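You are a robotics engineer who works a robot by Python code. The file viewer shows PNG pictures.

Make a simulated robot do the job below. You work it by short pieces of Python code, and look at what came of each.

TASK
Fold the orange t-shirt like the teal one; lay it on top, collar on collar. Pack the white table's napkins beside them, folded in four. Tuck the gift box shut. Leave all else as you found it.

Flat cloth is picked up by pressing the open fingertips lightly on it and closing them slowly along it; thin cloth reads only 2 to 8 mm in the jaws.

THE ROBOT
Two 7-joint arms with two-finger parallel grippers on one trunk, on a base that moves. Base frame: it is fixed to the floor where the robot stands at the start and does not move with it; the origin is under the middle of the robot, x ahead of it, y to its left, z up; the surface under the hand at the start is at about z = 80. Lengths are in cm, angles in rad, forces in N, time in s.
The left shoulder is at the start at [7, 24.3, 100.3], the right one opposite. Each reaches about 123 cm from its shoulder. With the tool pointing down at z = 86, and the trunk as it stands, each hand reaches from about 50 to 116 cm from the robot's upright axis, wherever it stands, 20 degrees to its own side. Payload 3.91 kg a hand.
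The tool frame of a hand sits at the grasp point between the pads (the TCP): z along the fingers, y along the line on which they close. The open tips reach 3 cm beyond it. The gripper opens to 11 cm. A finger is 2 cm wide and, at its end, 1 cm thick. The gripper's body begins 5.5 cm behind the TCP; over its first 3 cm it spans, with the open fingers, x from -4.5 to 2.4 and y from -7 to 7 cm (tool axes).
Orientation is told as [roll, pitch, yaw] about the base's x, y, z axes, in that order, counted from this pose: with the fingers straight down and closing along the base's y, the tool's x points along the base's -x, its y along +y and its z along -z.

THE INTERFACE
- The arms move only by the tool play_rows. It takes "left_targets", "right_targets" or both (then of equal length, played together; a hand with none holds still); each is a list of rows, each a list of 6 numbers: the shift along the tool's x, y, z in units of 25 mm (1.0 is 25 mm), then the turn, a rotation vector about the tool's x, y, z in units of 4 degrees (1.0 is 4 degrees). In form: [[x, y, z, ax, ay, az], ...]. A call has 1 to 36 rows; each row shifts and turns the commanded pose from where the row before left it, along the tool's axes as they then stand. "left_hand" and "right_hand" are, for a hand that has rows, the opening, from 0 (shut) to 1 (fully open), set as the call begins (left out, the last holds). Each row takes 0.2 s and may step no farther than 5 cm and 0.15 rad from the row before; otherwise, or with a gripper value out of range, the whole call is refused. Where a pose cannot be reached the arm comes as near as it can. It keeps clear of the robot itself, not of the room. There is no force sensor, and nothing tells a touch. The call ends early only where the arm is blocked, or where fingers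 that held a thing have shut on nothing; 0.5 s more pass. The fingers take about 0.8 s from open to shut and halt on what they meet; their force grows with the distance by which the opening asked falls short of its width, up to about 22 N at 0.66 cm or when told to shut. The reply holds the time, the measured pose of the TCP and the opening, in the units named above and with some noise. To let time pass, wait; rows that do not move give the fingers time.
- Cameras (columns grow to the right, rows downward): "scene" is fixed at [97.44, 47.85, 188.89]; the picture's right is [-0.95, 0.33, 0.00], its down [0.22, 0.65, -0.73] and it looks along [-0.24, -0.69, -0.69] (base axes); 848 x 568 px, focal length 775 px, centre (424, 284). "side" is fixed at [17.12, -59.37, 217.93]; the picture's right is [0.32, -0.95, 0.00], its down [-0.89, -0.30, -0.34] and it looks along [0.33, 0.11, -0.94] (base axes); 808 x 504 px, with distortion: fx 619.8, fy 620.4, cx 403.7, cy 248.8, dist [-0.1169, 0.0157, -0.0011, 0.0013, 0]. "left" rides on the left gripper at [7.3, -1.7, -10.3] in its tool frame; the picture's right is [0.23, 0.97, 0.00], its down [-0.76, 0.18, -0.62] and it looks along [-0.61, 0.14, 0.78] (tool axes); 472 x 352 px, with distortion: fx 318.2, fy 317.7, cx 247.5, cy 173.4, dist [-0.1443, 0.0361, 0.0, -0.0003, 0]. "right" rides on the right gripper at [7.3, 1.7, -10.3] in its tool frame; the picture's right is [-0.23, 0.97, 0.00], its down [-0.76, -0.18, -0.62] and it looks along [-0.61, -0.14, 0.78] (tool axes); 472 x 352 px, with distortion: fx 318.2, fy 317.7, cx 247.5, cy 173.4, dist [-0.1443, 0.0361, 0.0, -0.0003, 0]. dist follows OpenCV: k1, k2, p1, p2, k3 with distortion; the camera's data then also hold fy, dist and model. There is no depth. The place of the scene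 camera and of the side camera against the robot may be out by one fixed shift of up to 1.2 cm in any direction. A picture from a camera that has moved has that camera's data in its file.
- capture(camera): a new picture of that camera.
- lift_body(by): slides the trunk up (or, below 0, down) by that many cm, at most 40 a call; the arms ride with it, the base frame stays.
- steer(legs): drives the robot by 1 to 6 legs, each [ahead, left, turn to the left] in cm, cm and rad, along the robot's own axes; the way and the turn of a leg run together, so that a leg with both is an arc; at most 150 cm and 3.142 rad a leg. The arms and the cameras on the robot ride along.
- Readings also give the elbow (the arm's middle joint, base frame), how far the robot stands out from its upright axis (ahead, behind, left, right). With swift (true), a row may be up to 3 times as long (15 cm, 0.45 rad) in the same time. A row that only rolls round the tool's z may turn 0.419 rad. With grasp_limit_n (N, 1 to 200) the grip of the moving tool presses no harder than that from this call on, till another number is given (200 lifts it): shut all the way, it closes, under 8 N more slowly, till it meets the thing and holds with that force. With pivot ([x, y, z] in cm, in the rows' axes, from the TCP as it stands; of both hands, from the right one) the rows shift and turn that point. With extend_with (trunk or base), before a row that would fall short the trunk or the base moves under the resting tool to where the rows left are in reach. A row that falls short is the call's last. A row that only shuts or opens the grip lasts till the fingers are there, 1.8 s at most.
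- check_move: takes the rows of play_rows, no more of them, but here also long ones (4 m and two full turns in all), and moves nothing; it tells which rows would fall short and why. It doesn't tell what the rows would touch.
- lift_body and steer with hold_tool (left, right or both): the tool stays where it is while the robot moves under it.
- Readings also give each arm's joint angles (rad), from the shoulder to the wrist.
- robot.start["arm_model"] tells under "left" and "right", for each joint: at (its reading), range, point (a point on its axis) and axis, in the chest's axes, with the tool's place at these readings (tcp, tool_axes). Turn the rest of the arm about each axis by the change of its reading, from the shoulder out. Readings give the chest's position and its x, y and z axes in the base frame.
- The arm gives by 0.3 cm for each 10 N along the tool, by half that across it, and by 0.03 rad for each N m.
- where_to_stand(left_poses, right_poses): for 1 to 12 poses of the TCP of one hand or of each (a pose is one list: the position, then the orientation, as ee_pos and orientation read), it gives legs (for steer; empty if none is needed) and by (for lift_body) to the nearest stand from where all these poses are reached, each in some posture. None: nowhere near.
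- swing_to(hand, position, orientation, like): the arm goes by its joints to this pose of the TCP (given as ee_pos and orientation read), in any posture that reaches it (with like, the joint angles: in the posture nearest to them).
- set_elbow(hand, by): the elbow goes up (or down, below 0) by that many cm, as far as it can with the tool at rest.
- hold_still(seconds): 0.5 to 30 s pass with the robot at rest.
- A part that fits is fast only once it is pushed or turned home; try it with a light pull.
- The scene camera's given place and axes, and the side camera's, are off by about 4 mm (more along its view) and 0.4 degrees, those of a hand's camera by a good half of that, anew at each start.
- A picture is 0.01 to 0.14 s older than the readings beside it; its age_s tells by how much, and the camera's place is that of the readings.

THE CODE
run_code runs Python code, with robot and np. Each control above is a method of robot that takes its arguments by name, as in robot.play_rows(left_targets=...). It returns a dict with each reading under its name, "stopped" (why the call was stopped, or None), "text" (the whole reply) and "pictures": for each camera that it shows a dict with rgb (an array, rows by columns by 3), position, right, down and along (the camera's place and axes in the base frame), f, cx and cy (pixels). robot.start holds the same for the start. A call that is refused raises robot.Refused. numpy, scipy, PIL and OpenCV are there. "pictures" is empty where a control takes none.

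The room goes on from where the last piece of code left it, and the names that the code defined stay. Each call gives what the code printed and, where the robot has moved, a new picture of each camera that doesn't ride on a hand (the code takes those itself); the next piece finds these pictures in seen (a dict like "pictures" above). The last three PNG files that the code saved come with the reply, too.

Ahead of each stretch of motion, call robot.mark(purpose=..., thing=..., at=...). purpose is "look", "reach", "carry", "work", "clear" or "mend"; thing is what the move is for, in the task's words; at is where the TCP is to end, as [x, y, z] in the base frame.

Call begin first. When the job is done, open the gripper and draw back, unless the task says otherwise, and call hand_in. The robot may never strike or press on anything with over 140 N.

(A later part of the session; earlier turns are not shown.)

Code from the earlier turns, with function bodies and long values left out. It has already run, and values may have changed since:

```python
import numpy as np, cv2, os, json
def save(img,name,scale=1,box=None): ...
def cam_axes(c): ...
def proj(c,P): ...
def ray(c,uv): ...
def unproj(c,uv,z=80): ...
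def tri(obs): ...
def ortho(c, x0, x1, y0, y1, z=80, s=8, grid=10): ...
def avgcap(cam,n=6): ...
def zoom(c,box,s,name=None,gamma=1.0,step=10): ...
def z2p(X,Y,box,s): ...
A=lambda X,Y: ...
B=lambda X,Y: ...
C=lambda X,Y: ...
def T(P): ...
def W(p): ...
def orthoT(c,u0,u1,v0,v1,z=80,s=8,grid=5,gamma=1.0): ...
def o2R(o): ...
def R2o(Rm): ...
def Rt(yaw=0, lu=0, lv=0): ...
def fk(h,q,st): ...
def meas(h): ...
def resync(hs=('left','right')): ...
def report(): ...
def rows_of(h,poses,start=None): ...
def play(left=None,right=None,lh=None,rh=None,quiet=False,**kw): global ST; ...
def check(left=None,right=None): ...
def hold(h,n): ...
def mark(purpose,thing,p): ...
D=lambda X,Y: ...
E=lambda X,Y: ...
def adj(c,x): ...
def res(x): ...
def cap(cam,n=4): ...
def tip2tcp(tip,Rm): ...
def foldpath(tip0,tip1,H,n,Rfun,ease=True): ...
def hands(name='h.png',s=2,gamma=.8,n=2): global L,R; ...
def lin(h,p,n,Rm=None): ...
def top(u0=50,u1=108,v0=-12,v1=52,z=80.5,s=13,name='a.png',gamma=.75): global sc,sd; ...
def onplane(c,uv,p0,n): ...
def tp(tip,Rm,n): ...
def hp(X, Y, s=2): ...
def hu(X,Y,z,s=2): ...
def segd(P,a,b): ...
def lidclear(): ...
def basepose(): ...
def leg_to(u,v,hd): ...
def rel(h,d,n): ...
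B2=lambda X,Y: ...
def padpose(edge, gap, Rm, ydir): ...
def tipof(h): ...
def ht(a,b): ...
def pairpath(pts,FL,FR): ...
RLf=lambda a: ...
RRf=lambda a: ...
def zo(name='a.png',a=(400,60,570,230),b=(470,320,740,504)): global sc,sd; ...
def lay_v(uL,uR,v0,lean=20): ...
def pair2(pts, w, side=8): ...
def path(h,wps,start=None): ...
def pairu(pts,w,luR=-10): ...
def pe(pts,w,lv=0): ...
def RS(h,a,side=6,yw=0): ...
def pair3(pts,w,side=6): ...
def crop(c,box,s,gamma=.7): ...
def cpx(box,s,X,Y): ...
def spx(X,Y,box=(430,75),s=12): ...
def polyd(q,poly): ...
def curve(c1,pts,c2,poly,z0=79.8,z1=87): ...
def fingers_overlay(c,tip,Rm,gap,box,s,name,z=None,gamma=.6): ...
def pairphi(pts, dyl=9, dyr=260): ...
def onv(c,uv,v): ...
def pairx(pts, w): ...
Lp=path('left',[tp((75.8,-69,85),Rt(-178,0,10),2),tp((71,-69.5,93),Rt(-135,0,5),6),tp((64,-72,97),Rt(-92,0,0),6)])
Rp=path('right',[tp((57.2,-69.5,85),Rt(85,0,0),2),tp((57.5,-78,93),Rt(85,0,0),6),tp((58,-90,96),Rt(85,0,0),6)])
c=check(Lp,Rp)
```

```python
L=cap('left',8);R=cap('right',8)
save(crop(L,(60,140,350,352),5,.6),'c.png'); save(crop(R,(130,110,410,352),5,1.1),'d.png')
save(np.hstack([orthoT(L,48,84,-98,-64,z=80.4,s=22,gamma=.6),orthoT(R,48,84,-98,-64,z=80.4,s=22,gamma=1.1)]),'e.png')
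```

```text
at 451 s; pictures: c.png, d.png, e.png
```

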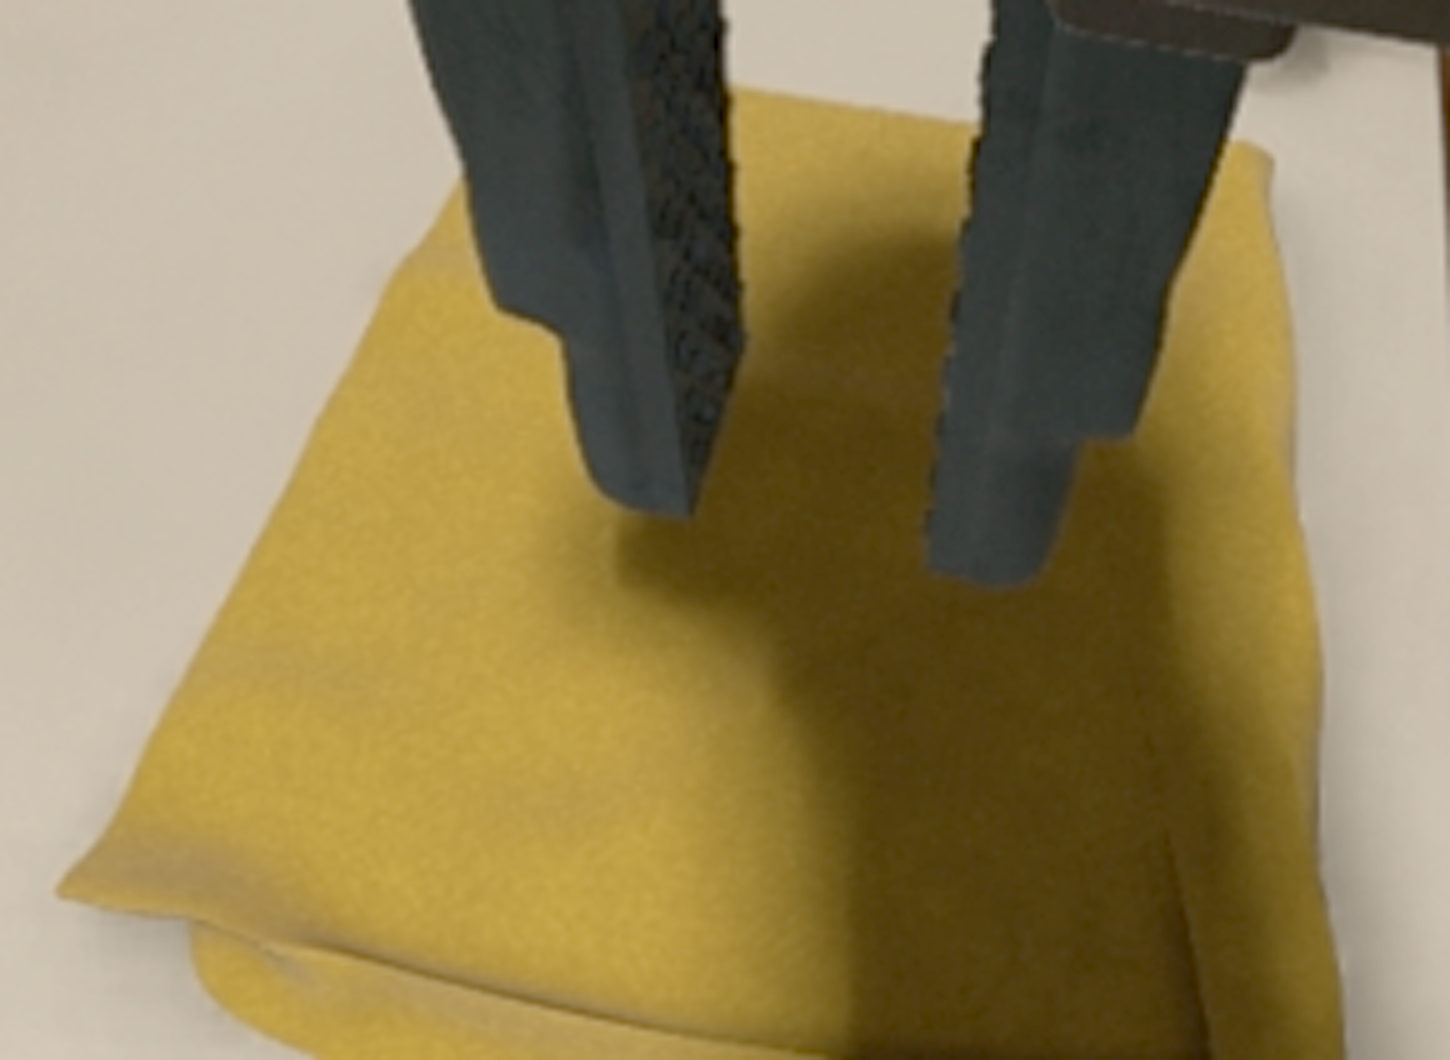

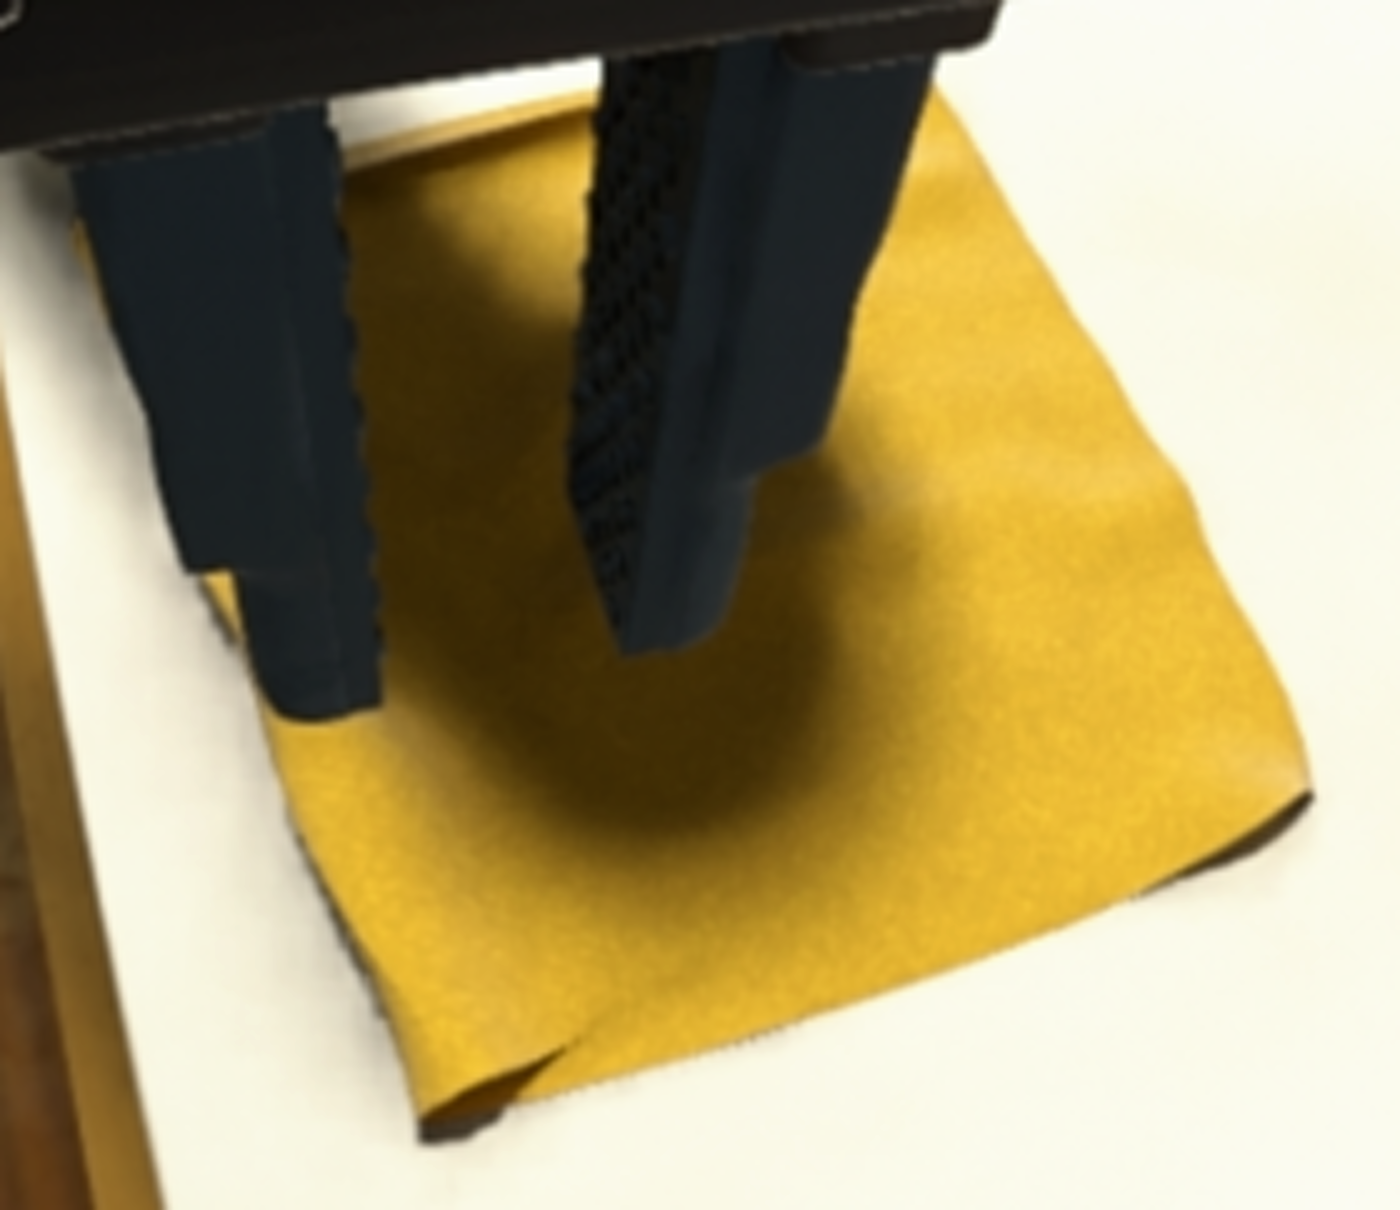

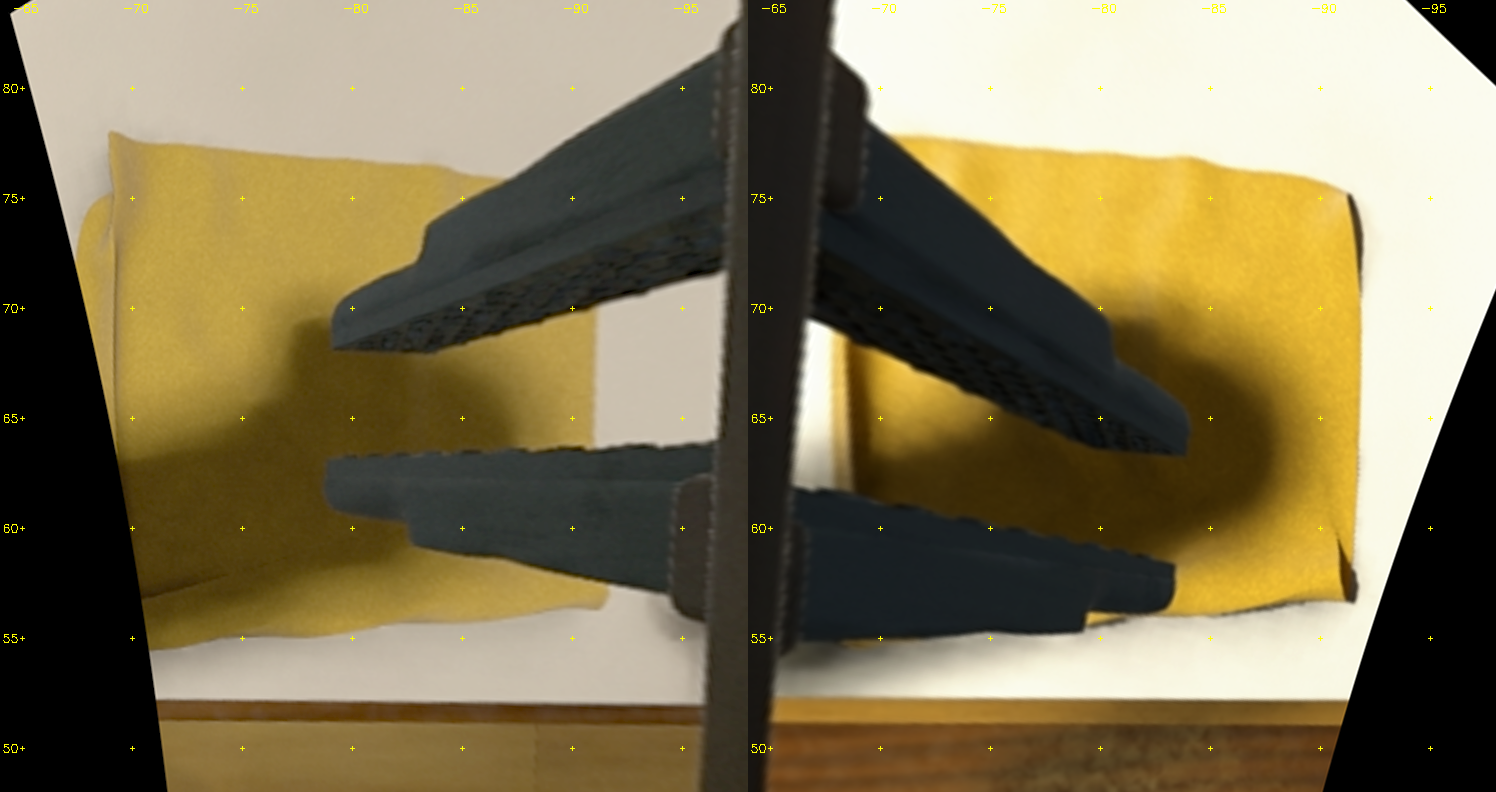

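```python
Lp=path('left',[tp((57,-70,89),Rt(-178,0,0),11)])
Rp=path('right',[tp((57.5,-89,89),Rt(3,0,0),11)])
c=check(Lp,Rp);print(c)
if 'every row' in c:
    mark('reach','yellow napkin',(56.5,-70,83))
    play(Lp,Rp,lh=3.6,rh=3.6)
    hands('h.png',2,.8,5)
    sc=cap('scene',6); zoom(sc,(490,120,560,200),12,'c.png',.6)
```

```text
every row is in reach
left p [ 56.92 -70.11  92.08] err [-0.08 -0.11  0.08] rot err [ 0.12 -0.17 -0.38] gap 3.63 elb [ 42.9  -21.62 109.  ] q [ 1.74  0.45 -1.56  1.83  1.73 -1.61 -1.73]
right p [ 57.38 -89.01  92.13] err [-0.12 -0.01  0.13] rot err [ 0.41 -0.09  0.09] gap 3.63 elb [  28.01 -130.27  111.8 ] q [ 1.91  0.9  -1.76  1.96  1.78 -1.55  0.99]
t 453.7 stopped None chest [-12.75 -66.12 100.43]
at 454 s; pictures: scene, side, h.png, c.png
```

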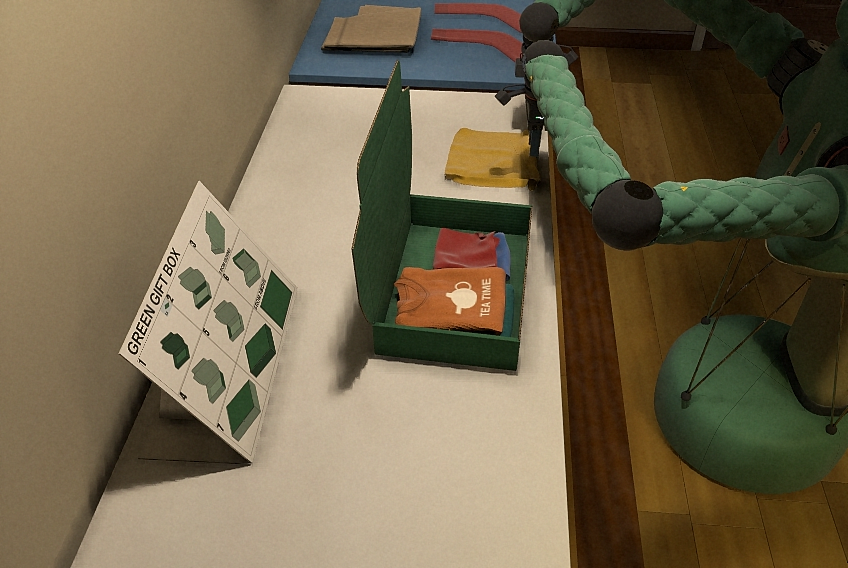

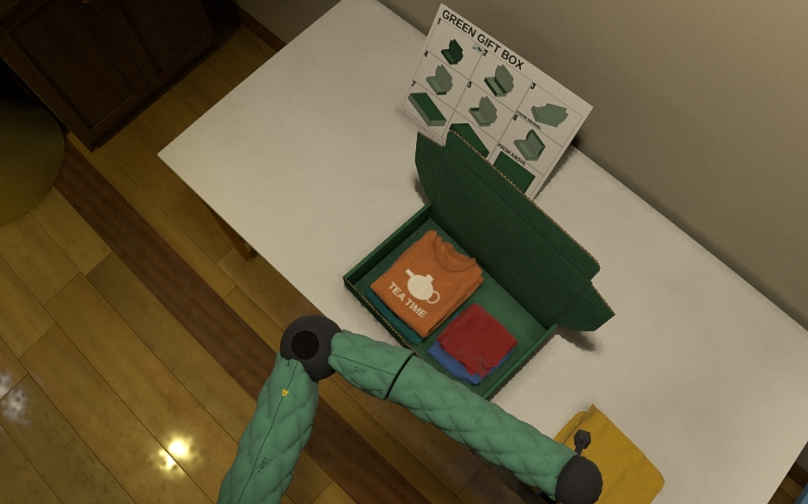

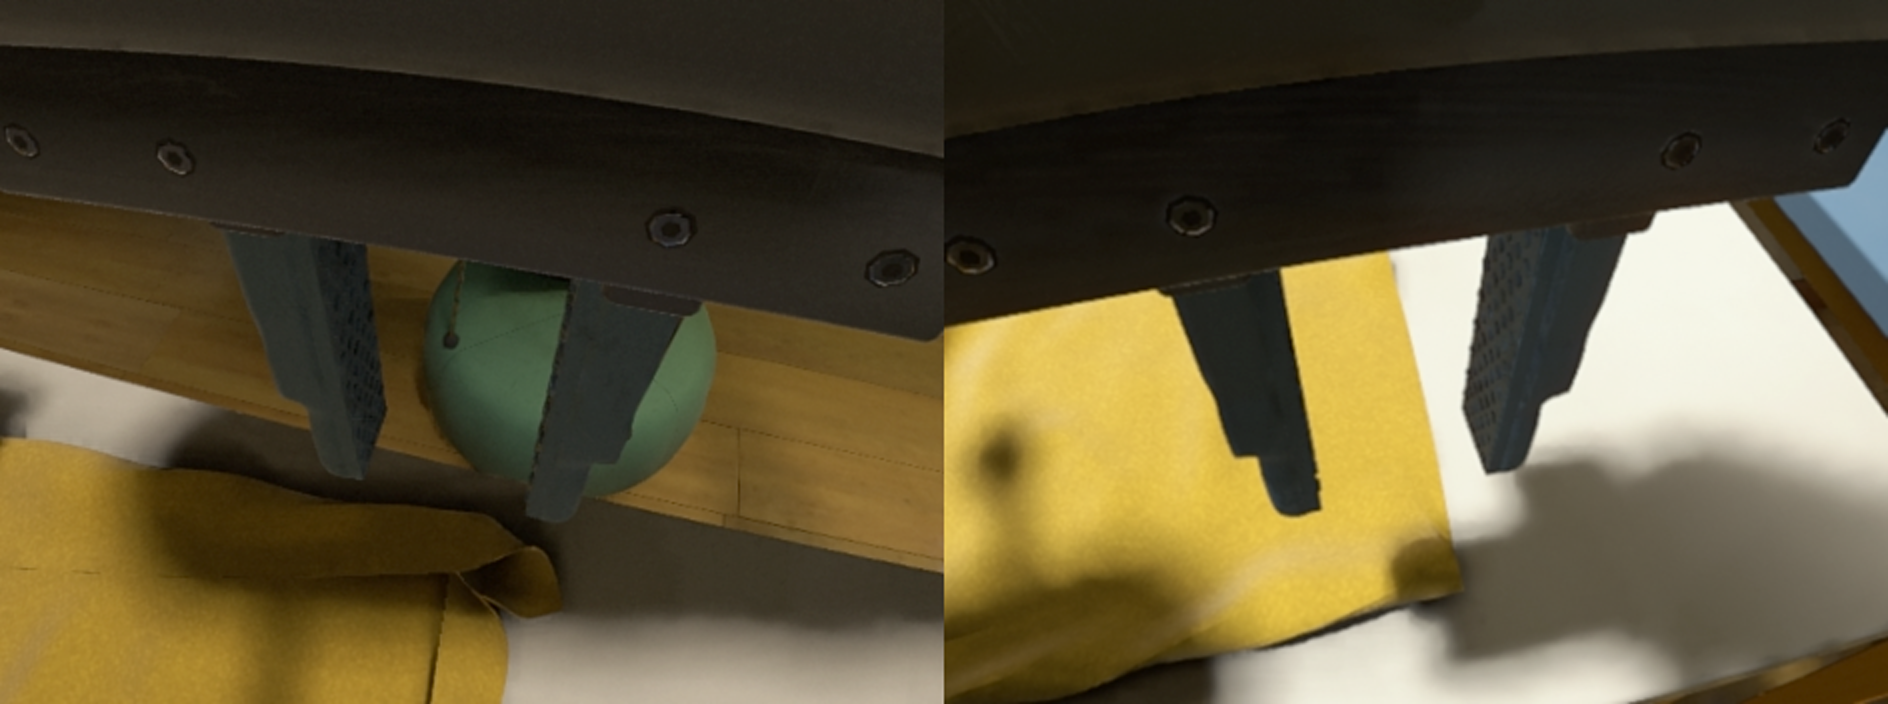

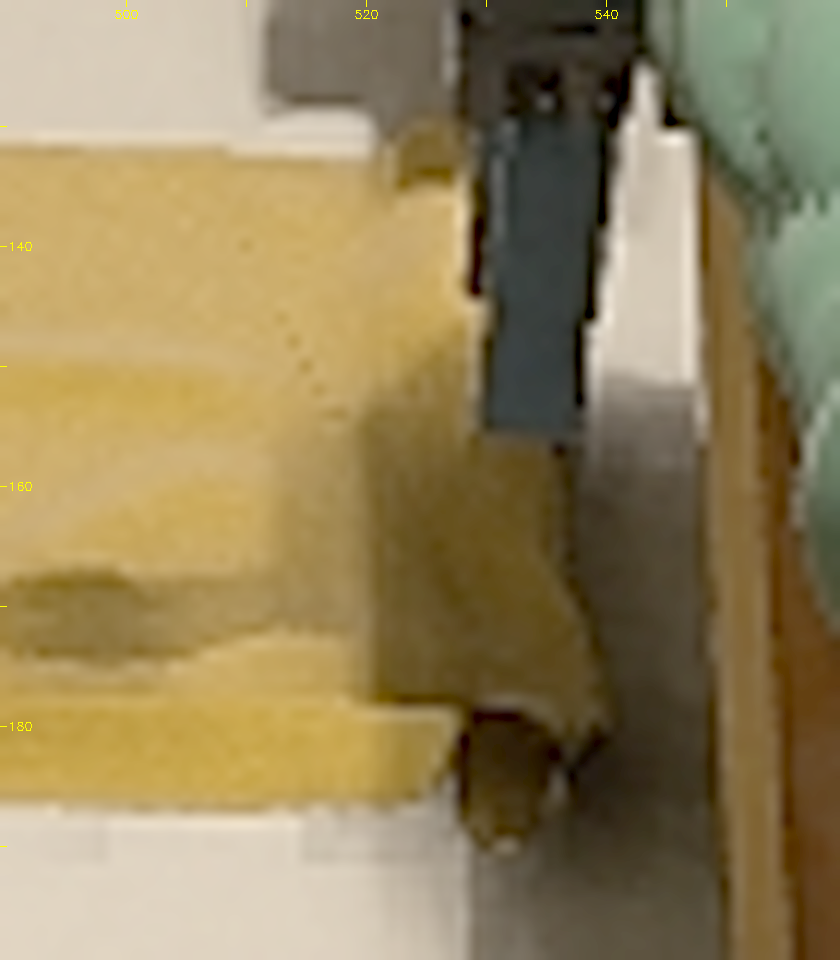

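```python
L=cap('left',12);R=cap('right',8)
save(crop(L,(170,230,300,352),10,.45),'c.png'); save(crop(R,(80,230,290,352),7,.9),'d.png')
save(np.hstack([orthoT(L,51,63,-78,-64,z=81,s=55,grid=2,gamma=.45),orthoT(R,51,63,-94,-80,z=81,s=55,grid=2,gamma=.9)]),'e.png')
```

```text
at 454 s; pictures: c.png, d.png, e.png
```

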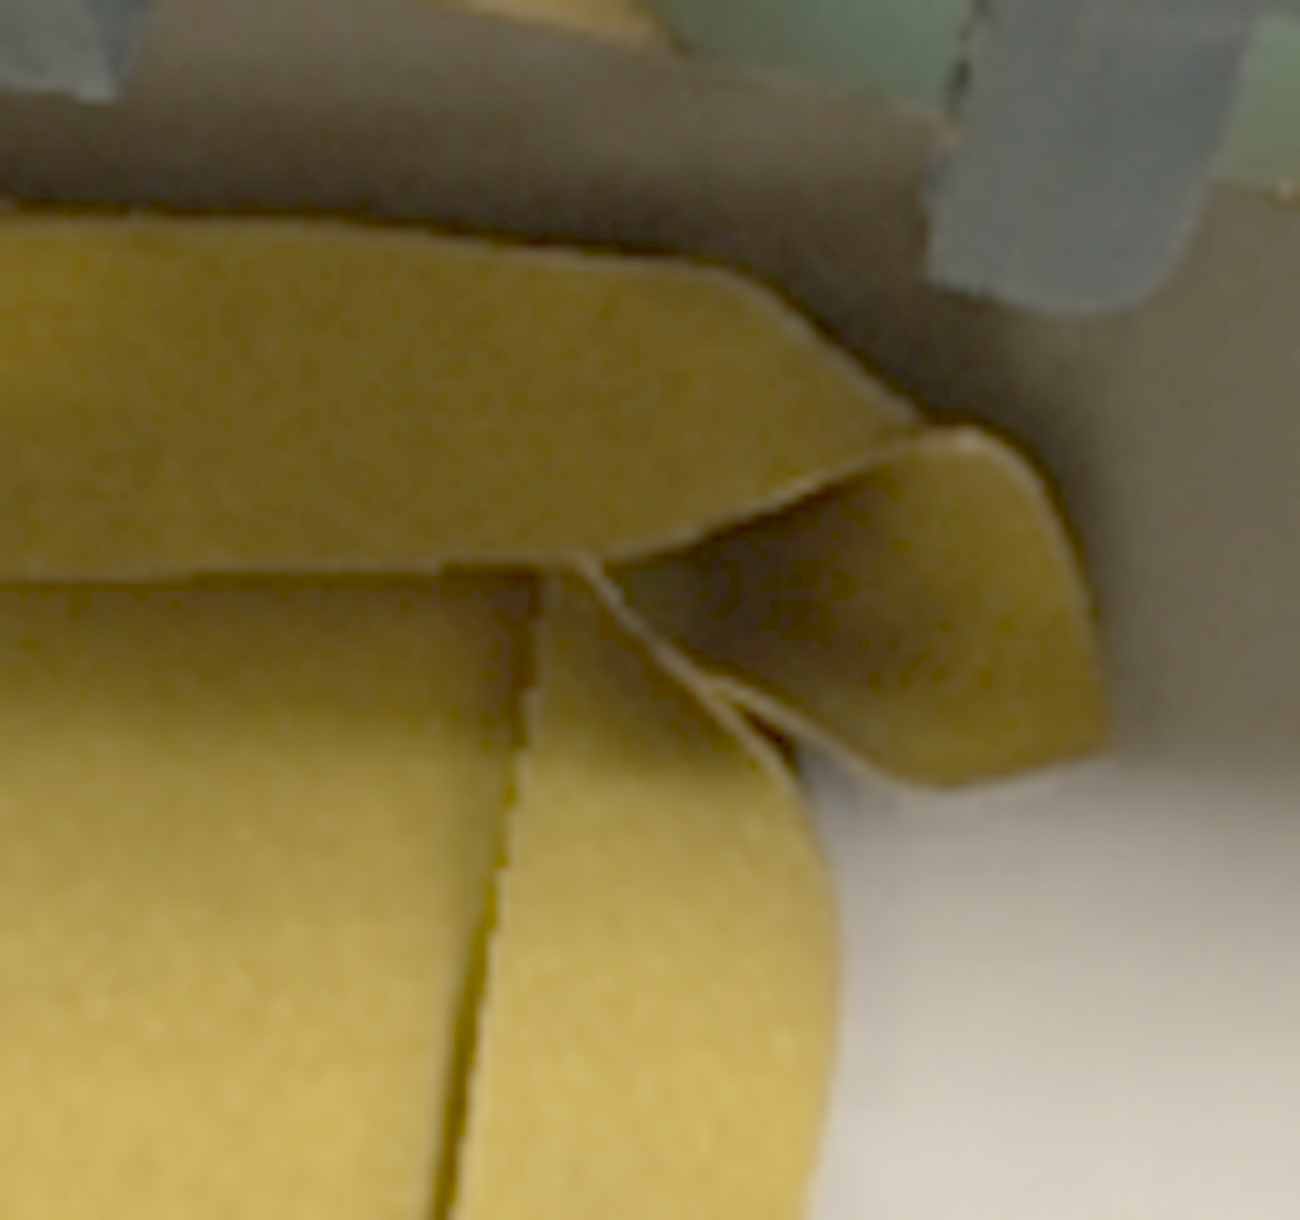

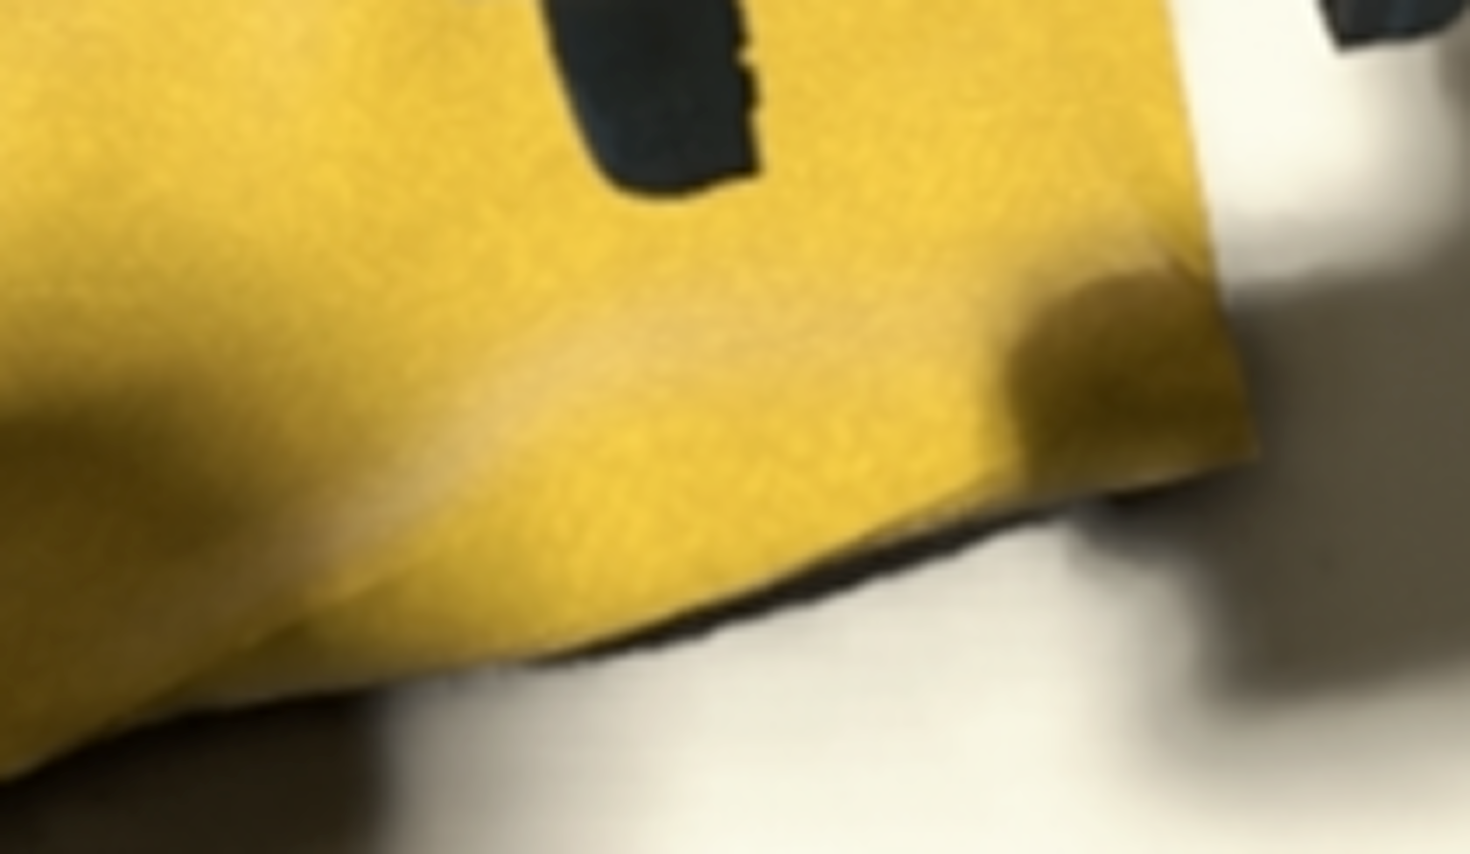

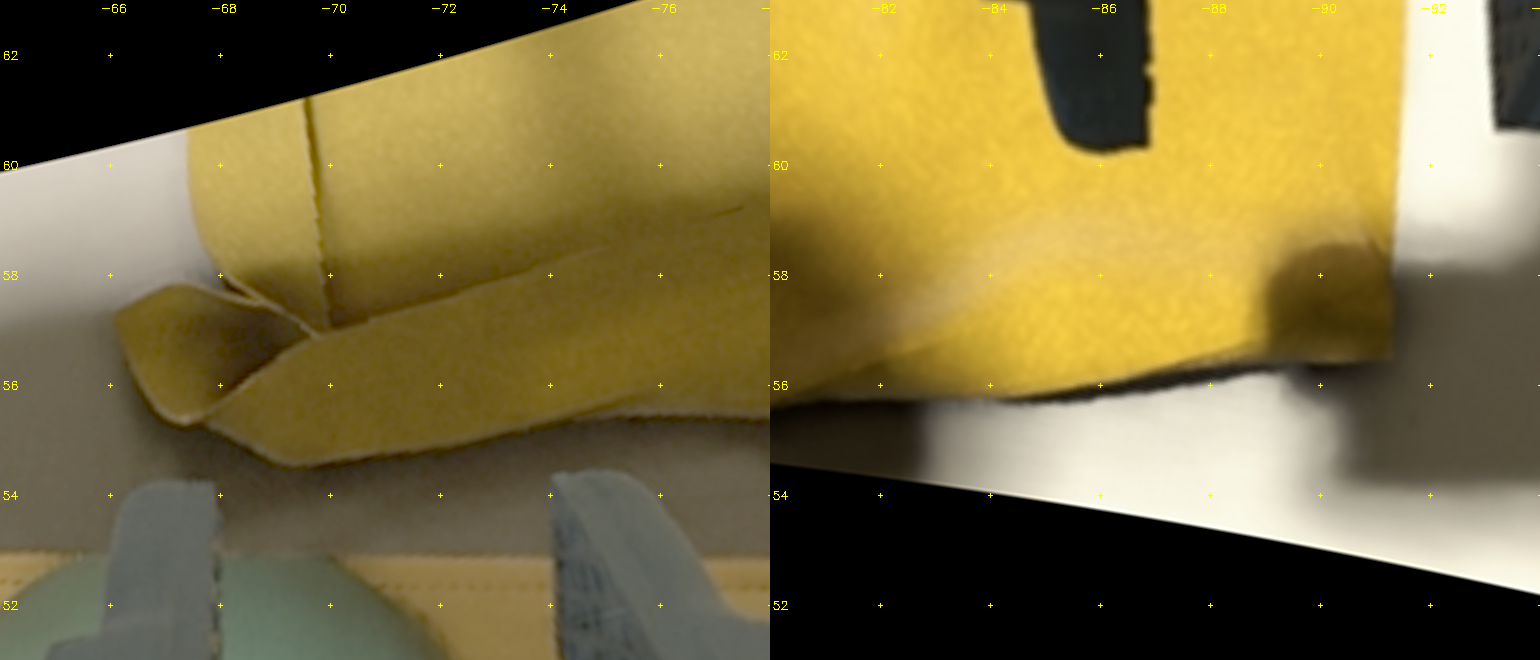

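```python
from scipy.ndimage import gaussian_filter
def hpass(im,s=12,g=10):
    f=im.astype(float).mean(2); d=(f-gaussian_filter(f,s))/(gaussian_filter(f,s)+10)
    return np.repeat(np.clip(128+d*128*g,0,255).astype(np.uint8)[...,None],3,2)
R=cap('right',16); L=cap('left',16); sc=cap('scene',10); sd=cap('side',10)
a=orthoT(R,52,70,-94,-76,z=80.5,s=40,grid=0); b=orthoT(L,52,70,-84,-66,z=80.5,s=40,grid=0)
ga=orthoT(R,52,70,-94,-76,z=80.5,s=40,grid=2); gb=orthoT(L,52,70,-84,-66,z=80.5,s=40,grid=2)
ha=hpass(a); hb=hpass(b)
for h_,g_ in((ha,ga),(hb,gb)):
    m=(g_[...,0]==255)&(g_[...,1]==255)&(g_[...,2]==0); h_[m]=(255,0,0)
save(np.hstack([hb,ha]),'c.png')
save(np.hstack([hpass(orthoT(sc,50,82,-96,-64,z=80.5,s=22,grid=0),14,8),hpass(orthoT(sd,50,82,-96,-64,z=80.5,s=22,grid=0),14,8)]),'d.png')
```

```text
at 454 s; pictures: c.png, d.png
```

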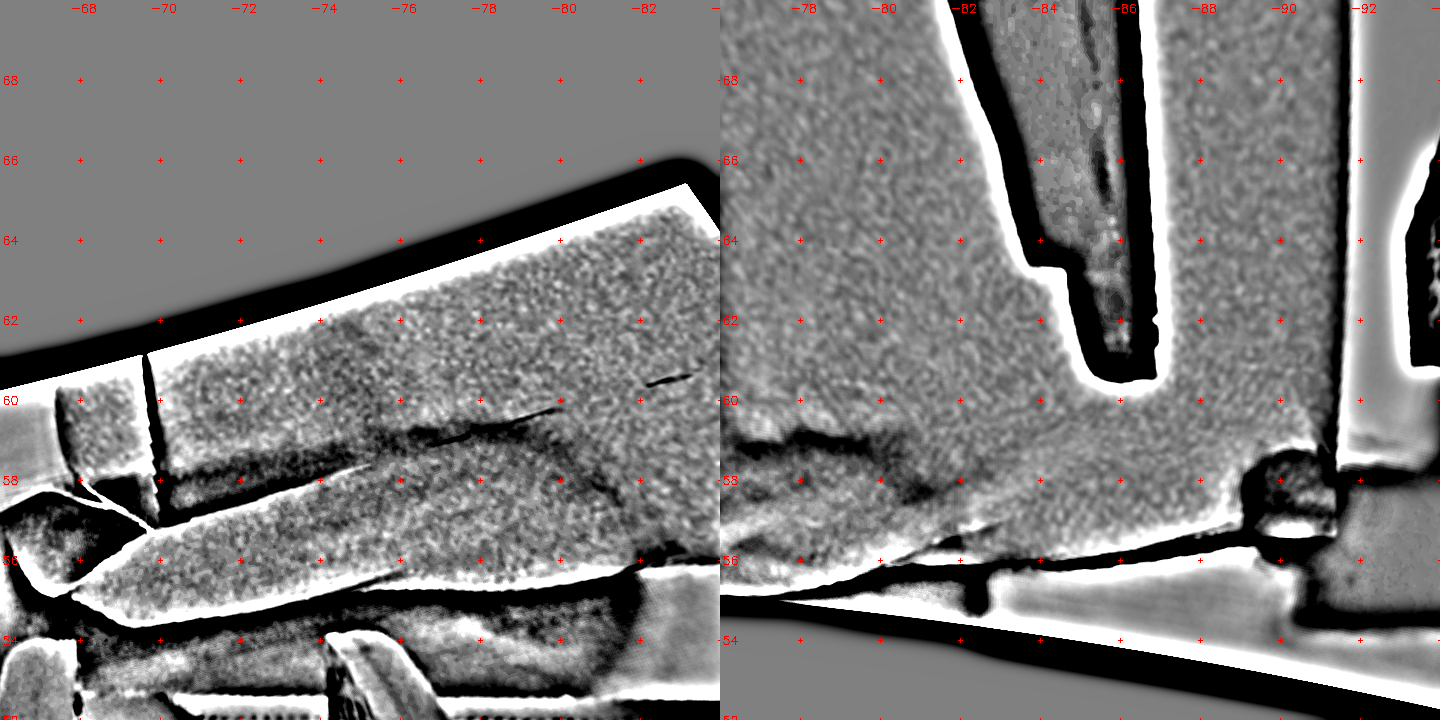

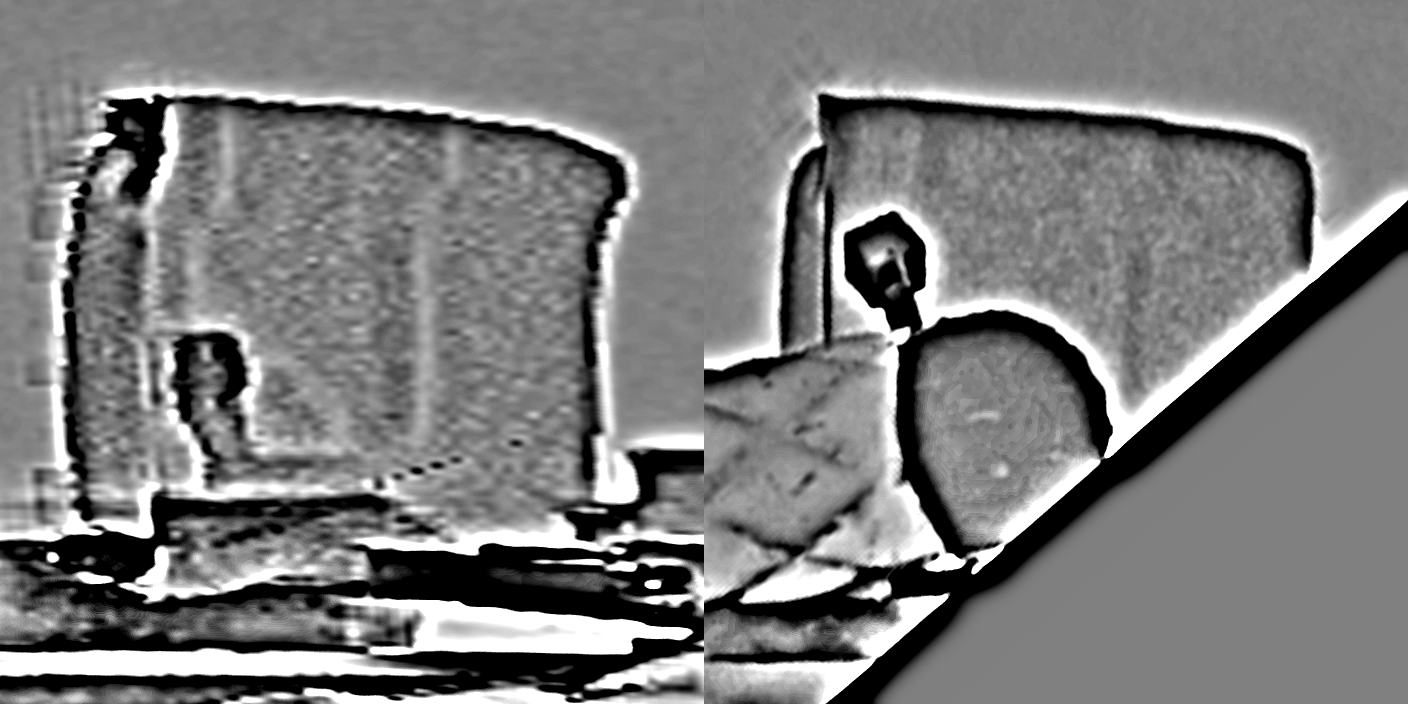

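```python
bA=(170,230)
e3L=[cpx(bA,10,*p) for p in [(1108,745),(1095,600),(1050,500),(975,432),(850,470),(700,535),(590,555),(300,570)]]
e2L=[cpx(bA,10,*p) for p in [(1010,770),(920,785),(810,730),(715,685)]]
zoom(sc,(515,168,548,198),28,'c.png',.45)
P=proj(sc,W(np.array([[57.2,-66.1,80.3],[55.5,-67.3,82],[57,-69.8,82],[57.8,-67.2,80.6]])));print(P)
for p in e3L+e2L: print([np.round(T(unproj(L,p,z))[:2],1) for z in(80.3,81.3,82.3)], np.round([proj(sc,unproj(L,p,z)) for z in(80.3,81.3,82.3)],1).tolist())
```

```text
[[529.47 191.39]
 [537.36 182.8 ]
 [530.75 176.29]
 [526.96 187.45]]
[array([ 57., -66.]), array([ 57.4, -66.1]), array([ 57.7, -66.2])] [[530.2, 191.7], [529.2, 187.9], [528.2, 184.1]]
[array([ 56. , -66.3]), array([ 56.4, -66.3]), array([ 56.8, -66.4])] [[534.5, 191.2], [533.3, 187.5], [532.1, 183.7]]
[array([ 55.4, -66.7]), array([ 55.8, -66.8]), array([ 56.2, -66.8])] [[537.2, 190.3], [535.9, 186.5], [534.6, 182.8]]
[array([ 55. , -67.3]), array([ 55.4, -67.4]), array([ 55.8, -67.4])] [[538.8, 188.8], [537.4, 185.1], [536.1, 181.4]]
[array([ 55.5, -68.1]), array([ 55.9, -68.1]), array([ 56.3, -68.1])] [[536.5, 186.6], [535.3, 183.1], [534.0, 179.5]]
[array([ 56.2, -69.1]), array([ 56.6, -69. ]), array([ 57., -69.])] [[533.3, 184.1], [532.2, 180.7], [531.1, 177.2]]
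[array([ 56.6, -69.8]), array([ 56.9, -69.7]), array([ 57.3, -69.6])] [[531.8, 182.3], [530.8, 178.9], [529.7, 175.6]]
[array([ 57.2, -71.7]), array([ 57.5, -71.6]), array([ 57.8, -71.4])] [[529.1, 177.4], [528.1, 174.3], [527.2, 171.1]]
[array([ 57.4, -66.6]), array([ 57.7, -66.7]), array([ 58. , -66.8])] [[528.8, 190.0], [527.8, 186.3], [526.9, 182.6]]
[array([ 57.6, -67.2]), array([ 57.9, -67.3]), array([ 58.2, -67.3])] [[527.7, 188.5], [526.8, 184.9], [525.9, 181.2]]
[array([ 57.4, -68. ]), array([ 57.7, -68. ]), array([ 58., -68.])] [[528.4, 186.5], [527.5, 183.0], [526.6, 179.4]]
[array([ 57.3, -68.7]), array([ 57.6, -68.7]), array([ 57.9, -68.7])] [[529.0, 184.8], [528.1, 181.3], [527.1, 177.8]]
at 454 s; pictures: c.png
```

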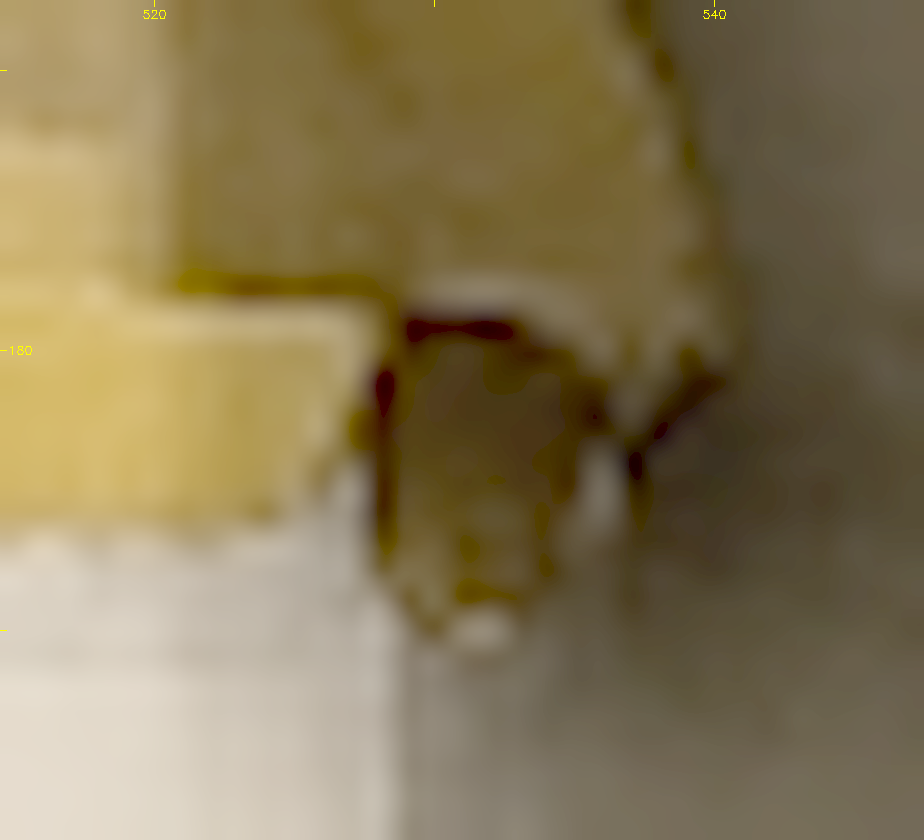

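```python
RLc=Rt(-72,0,0); RRc=Rt(15,0,0)
Lp=path('left',[tp((56.8,-67.5,87),Rt(-110,0,0),8),tp((56.8,-66.9,84),RLc,5)])
Rp=path('right',[tp((60.7,-87.8,83),RRc,13)])
c=check(Lp,Rp);print(c)
if 'every row' in c:
    mark('reach','yellow napkin',(56.8,-66.9,83.2))
    play(Lp,Rp,lh=3.4)
    hands('h.png',2,.7,8)
    a=orthoT(R,55,67,-94,-82,z=80.4,s=60,grid=0); ga=orthoT(R,55,67,-94,-82,z=80.4,s=60,grid=2); ha=hpass(a,16,8)
    m=(ga[...,0]==255)&(ga[...,1]==255)&(ga[...,2]==0); ha[m]=(255,0,0)
    save(np.hstack([ga,ha]),'c.png')
    fingers_overlay(L,(56.8,-66.9,80.3),RLc,3.4,(130,190,330,340),6,'d.png',gamma=.5)
```

```text
every row is in reach
left p [ 56.7  -67.01  87.09] err [-0.1  -0.11  0.09] rot err [0.11 0.04 0.09] gap 3.33 elb [ 41.5  -18.96 110.1 ] q [ 1.77  0.5  -1.69  1.88  1.72 -1.49  0.1 ]
right p [ 60.59 -87.76  86.14] err [-0.11  0.04  0.14] rot err [ 0.56 -0.09 -0.28] gap 3.63 elb [  30.5 -128.5  109.5] q [ 1.83  0.85 -1.79  1.9   1.71 -1.48  0.77]
t 456.6 stopped None chest [-12.72 -66.08 100.49]
at 457 s; pictures: scene, side, h.png, c.png, d.png
```

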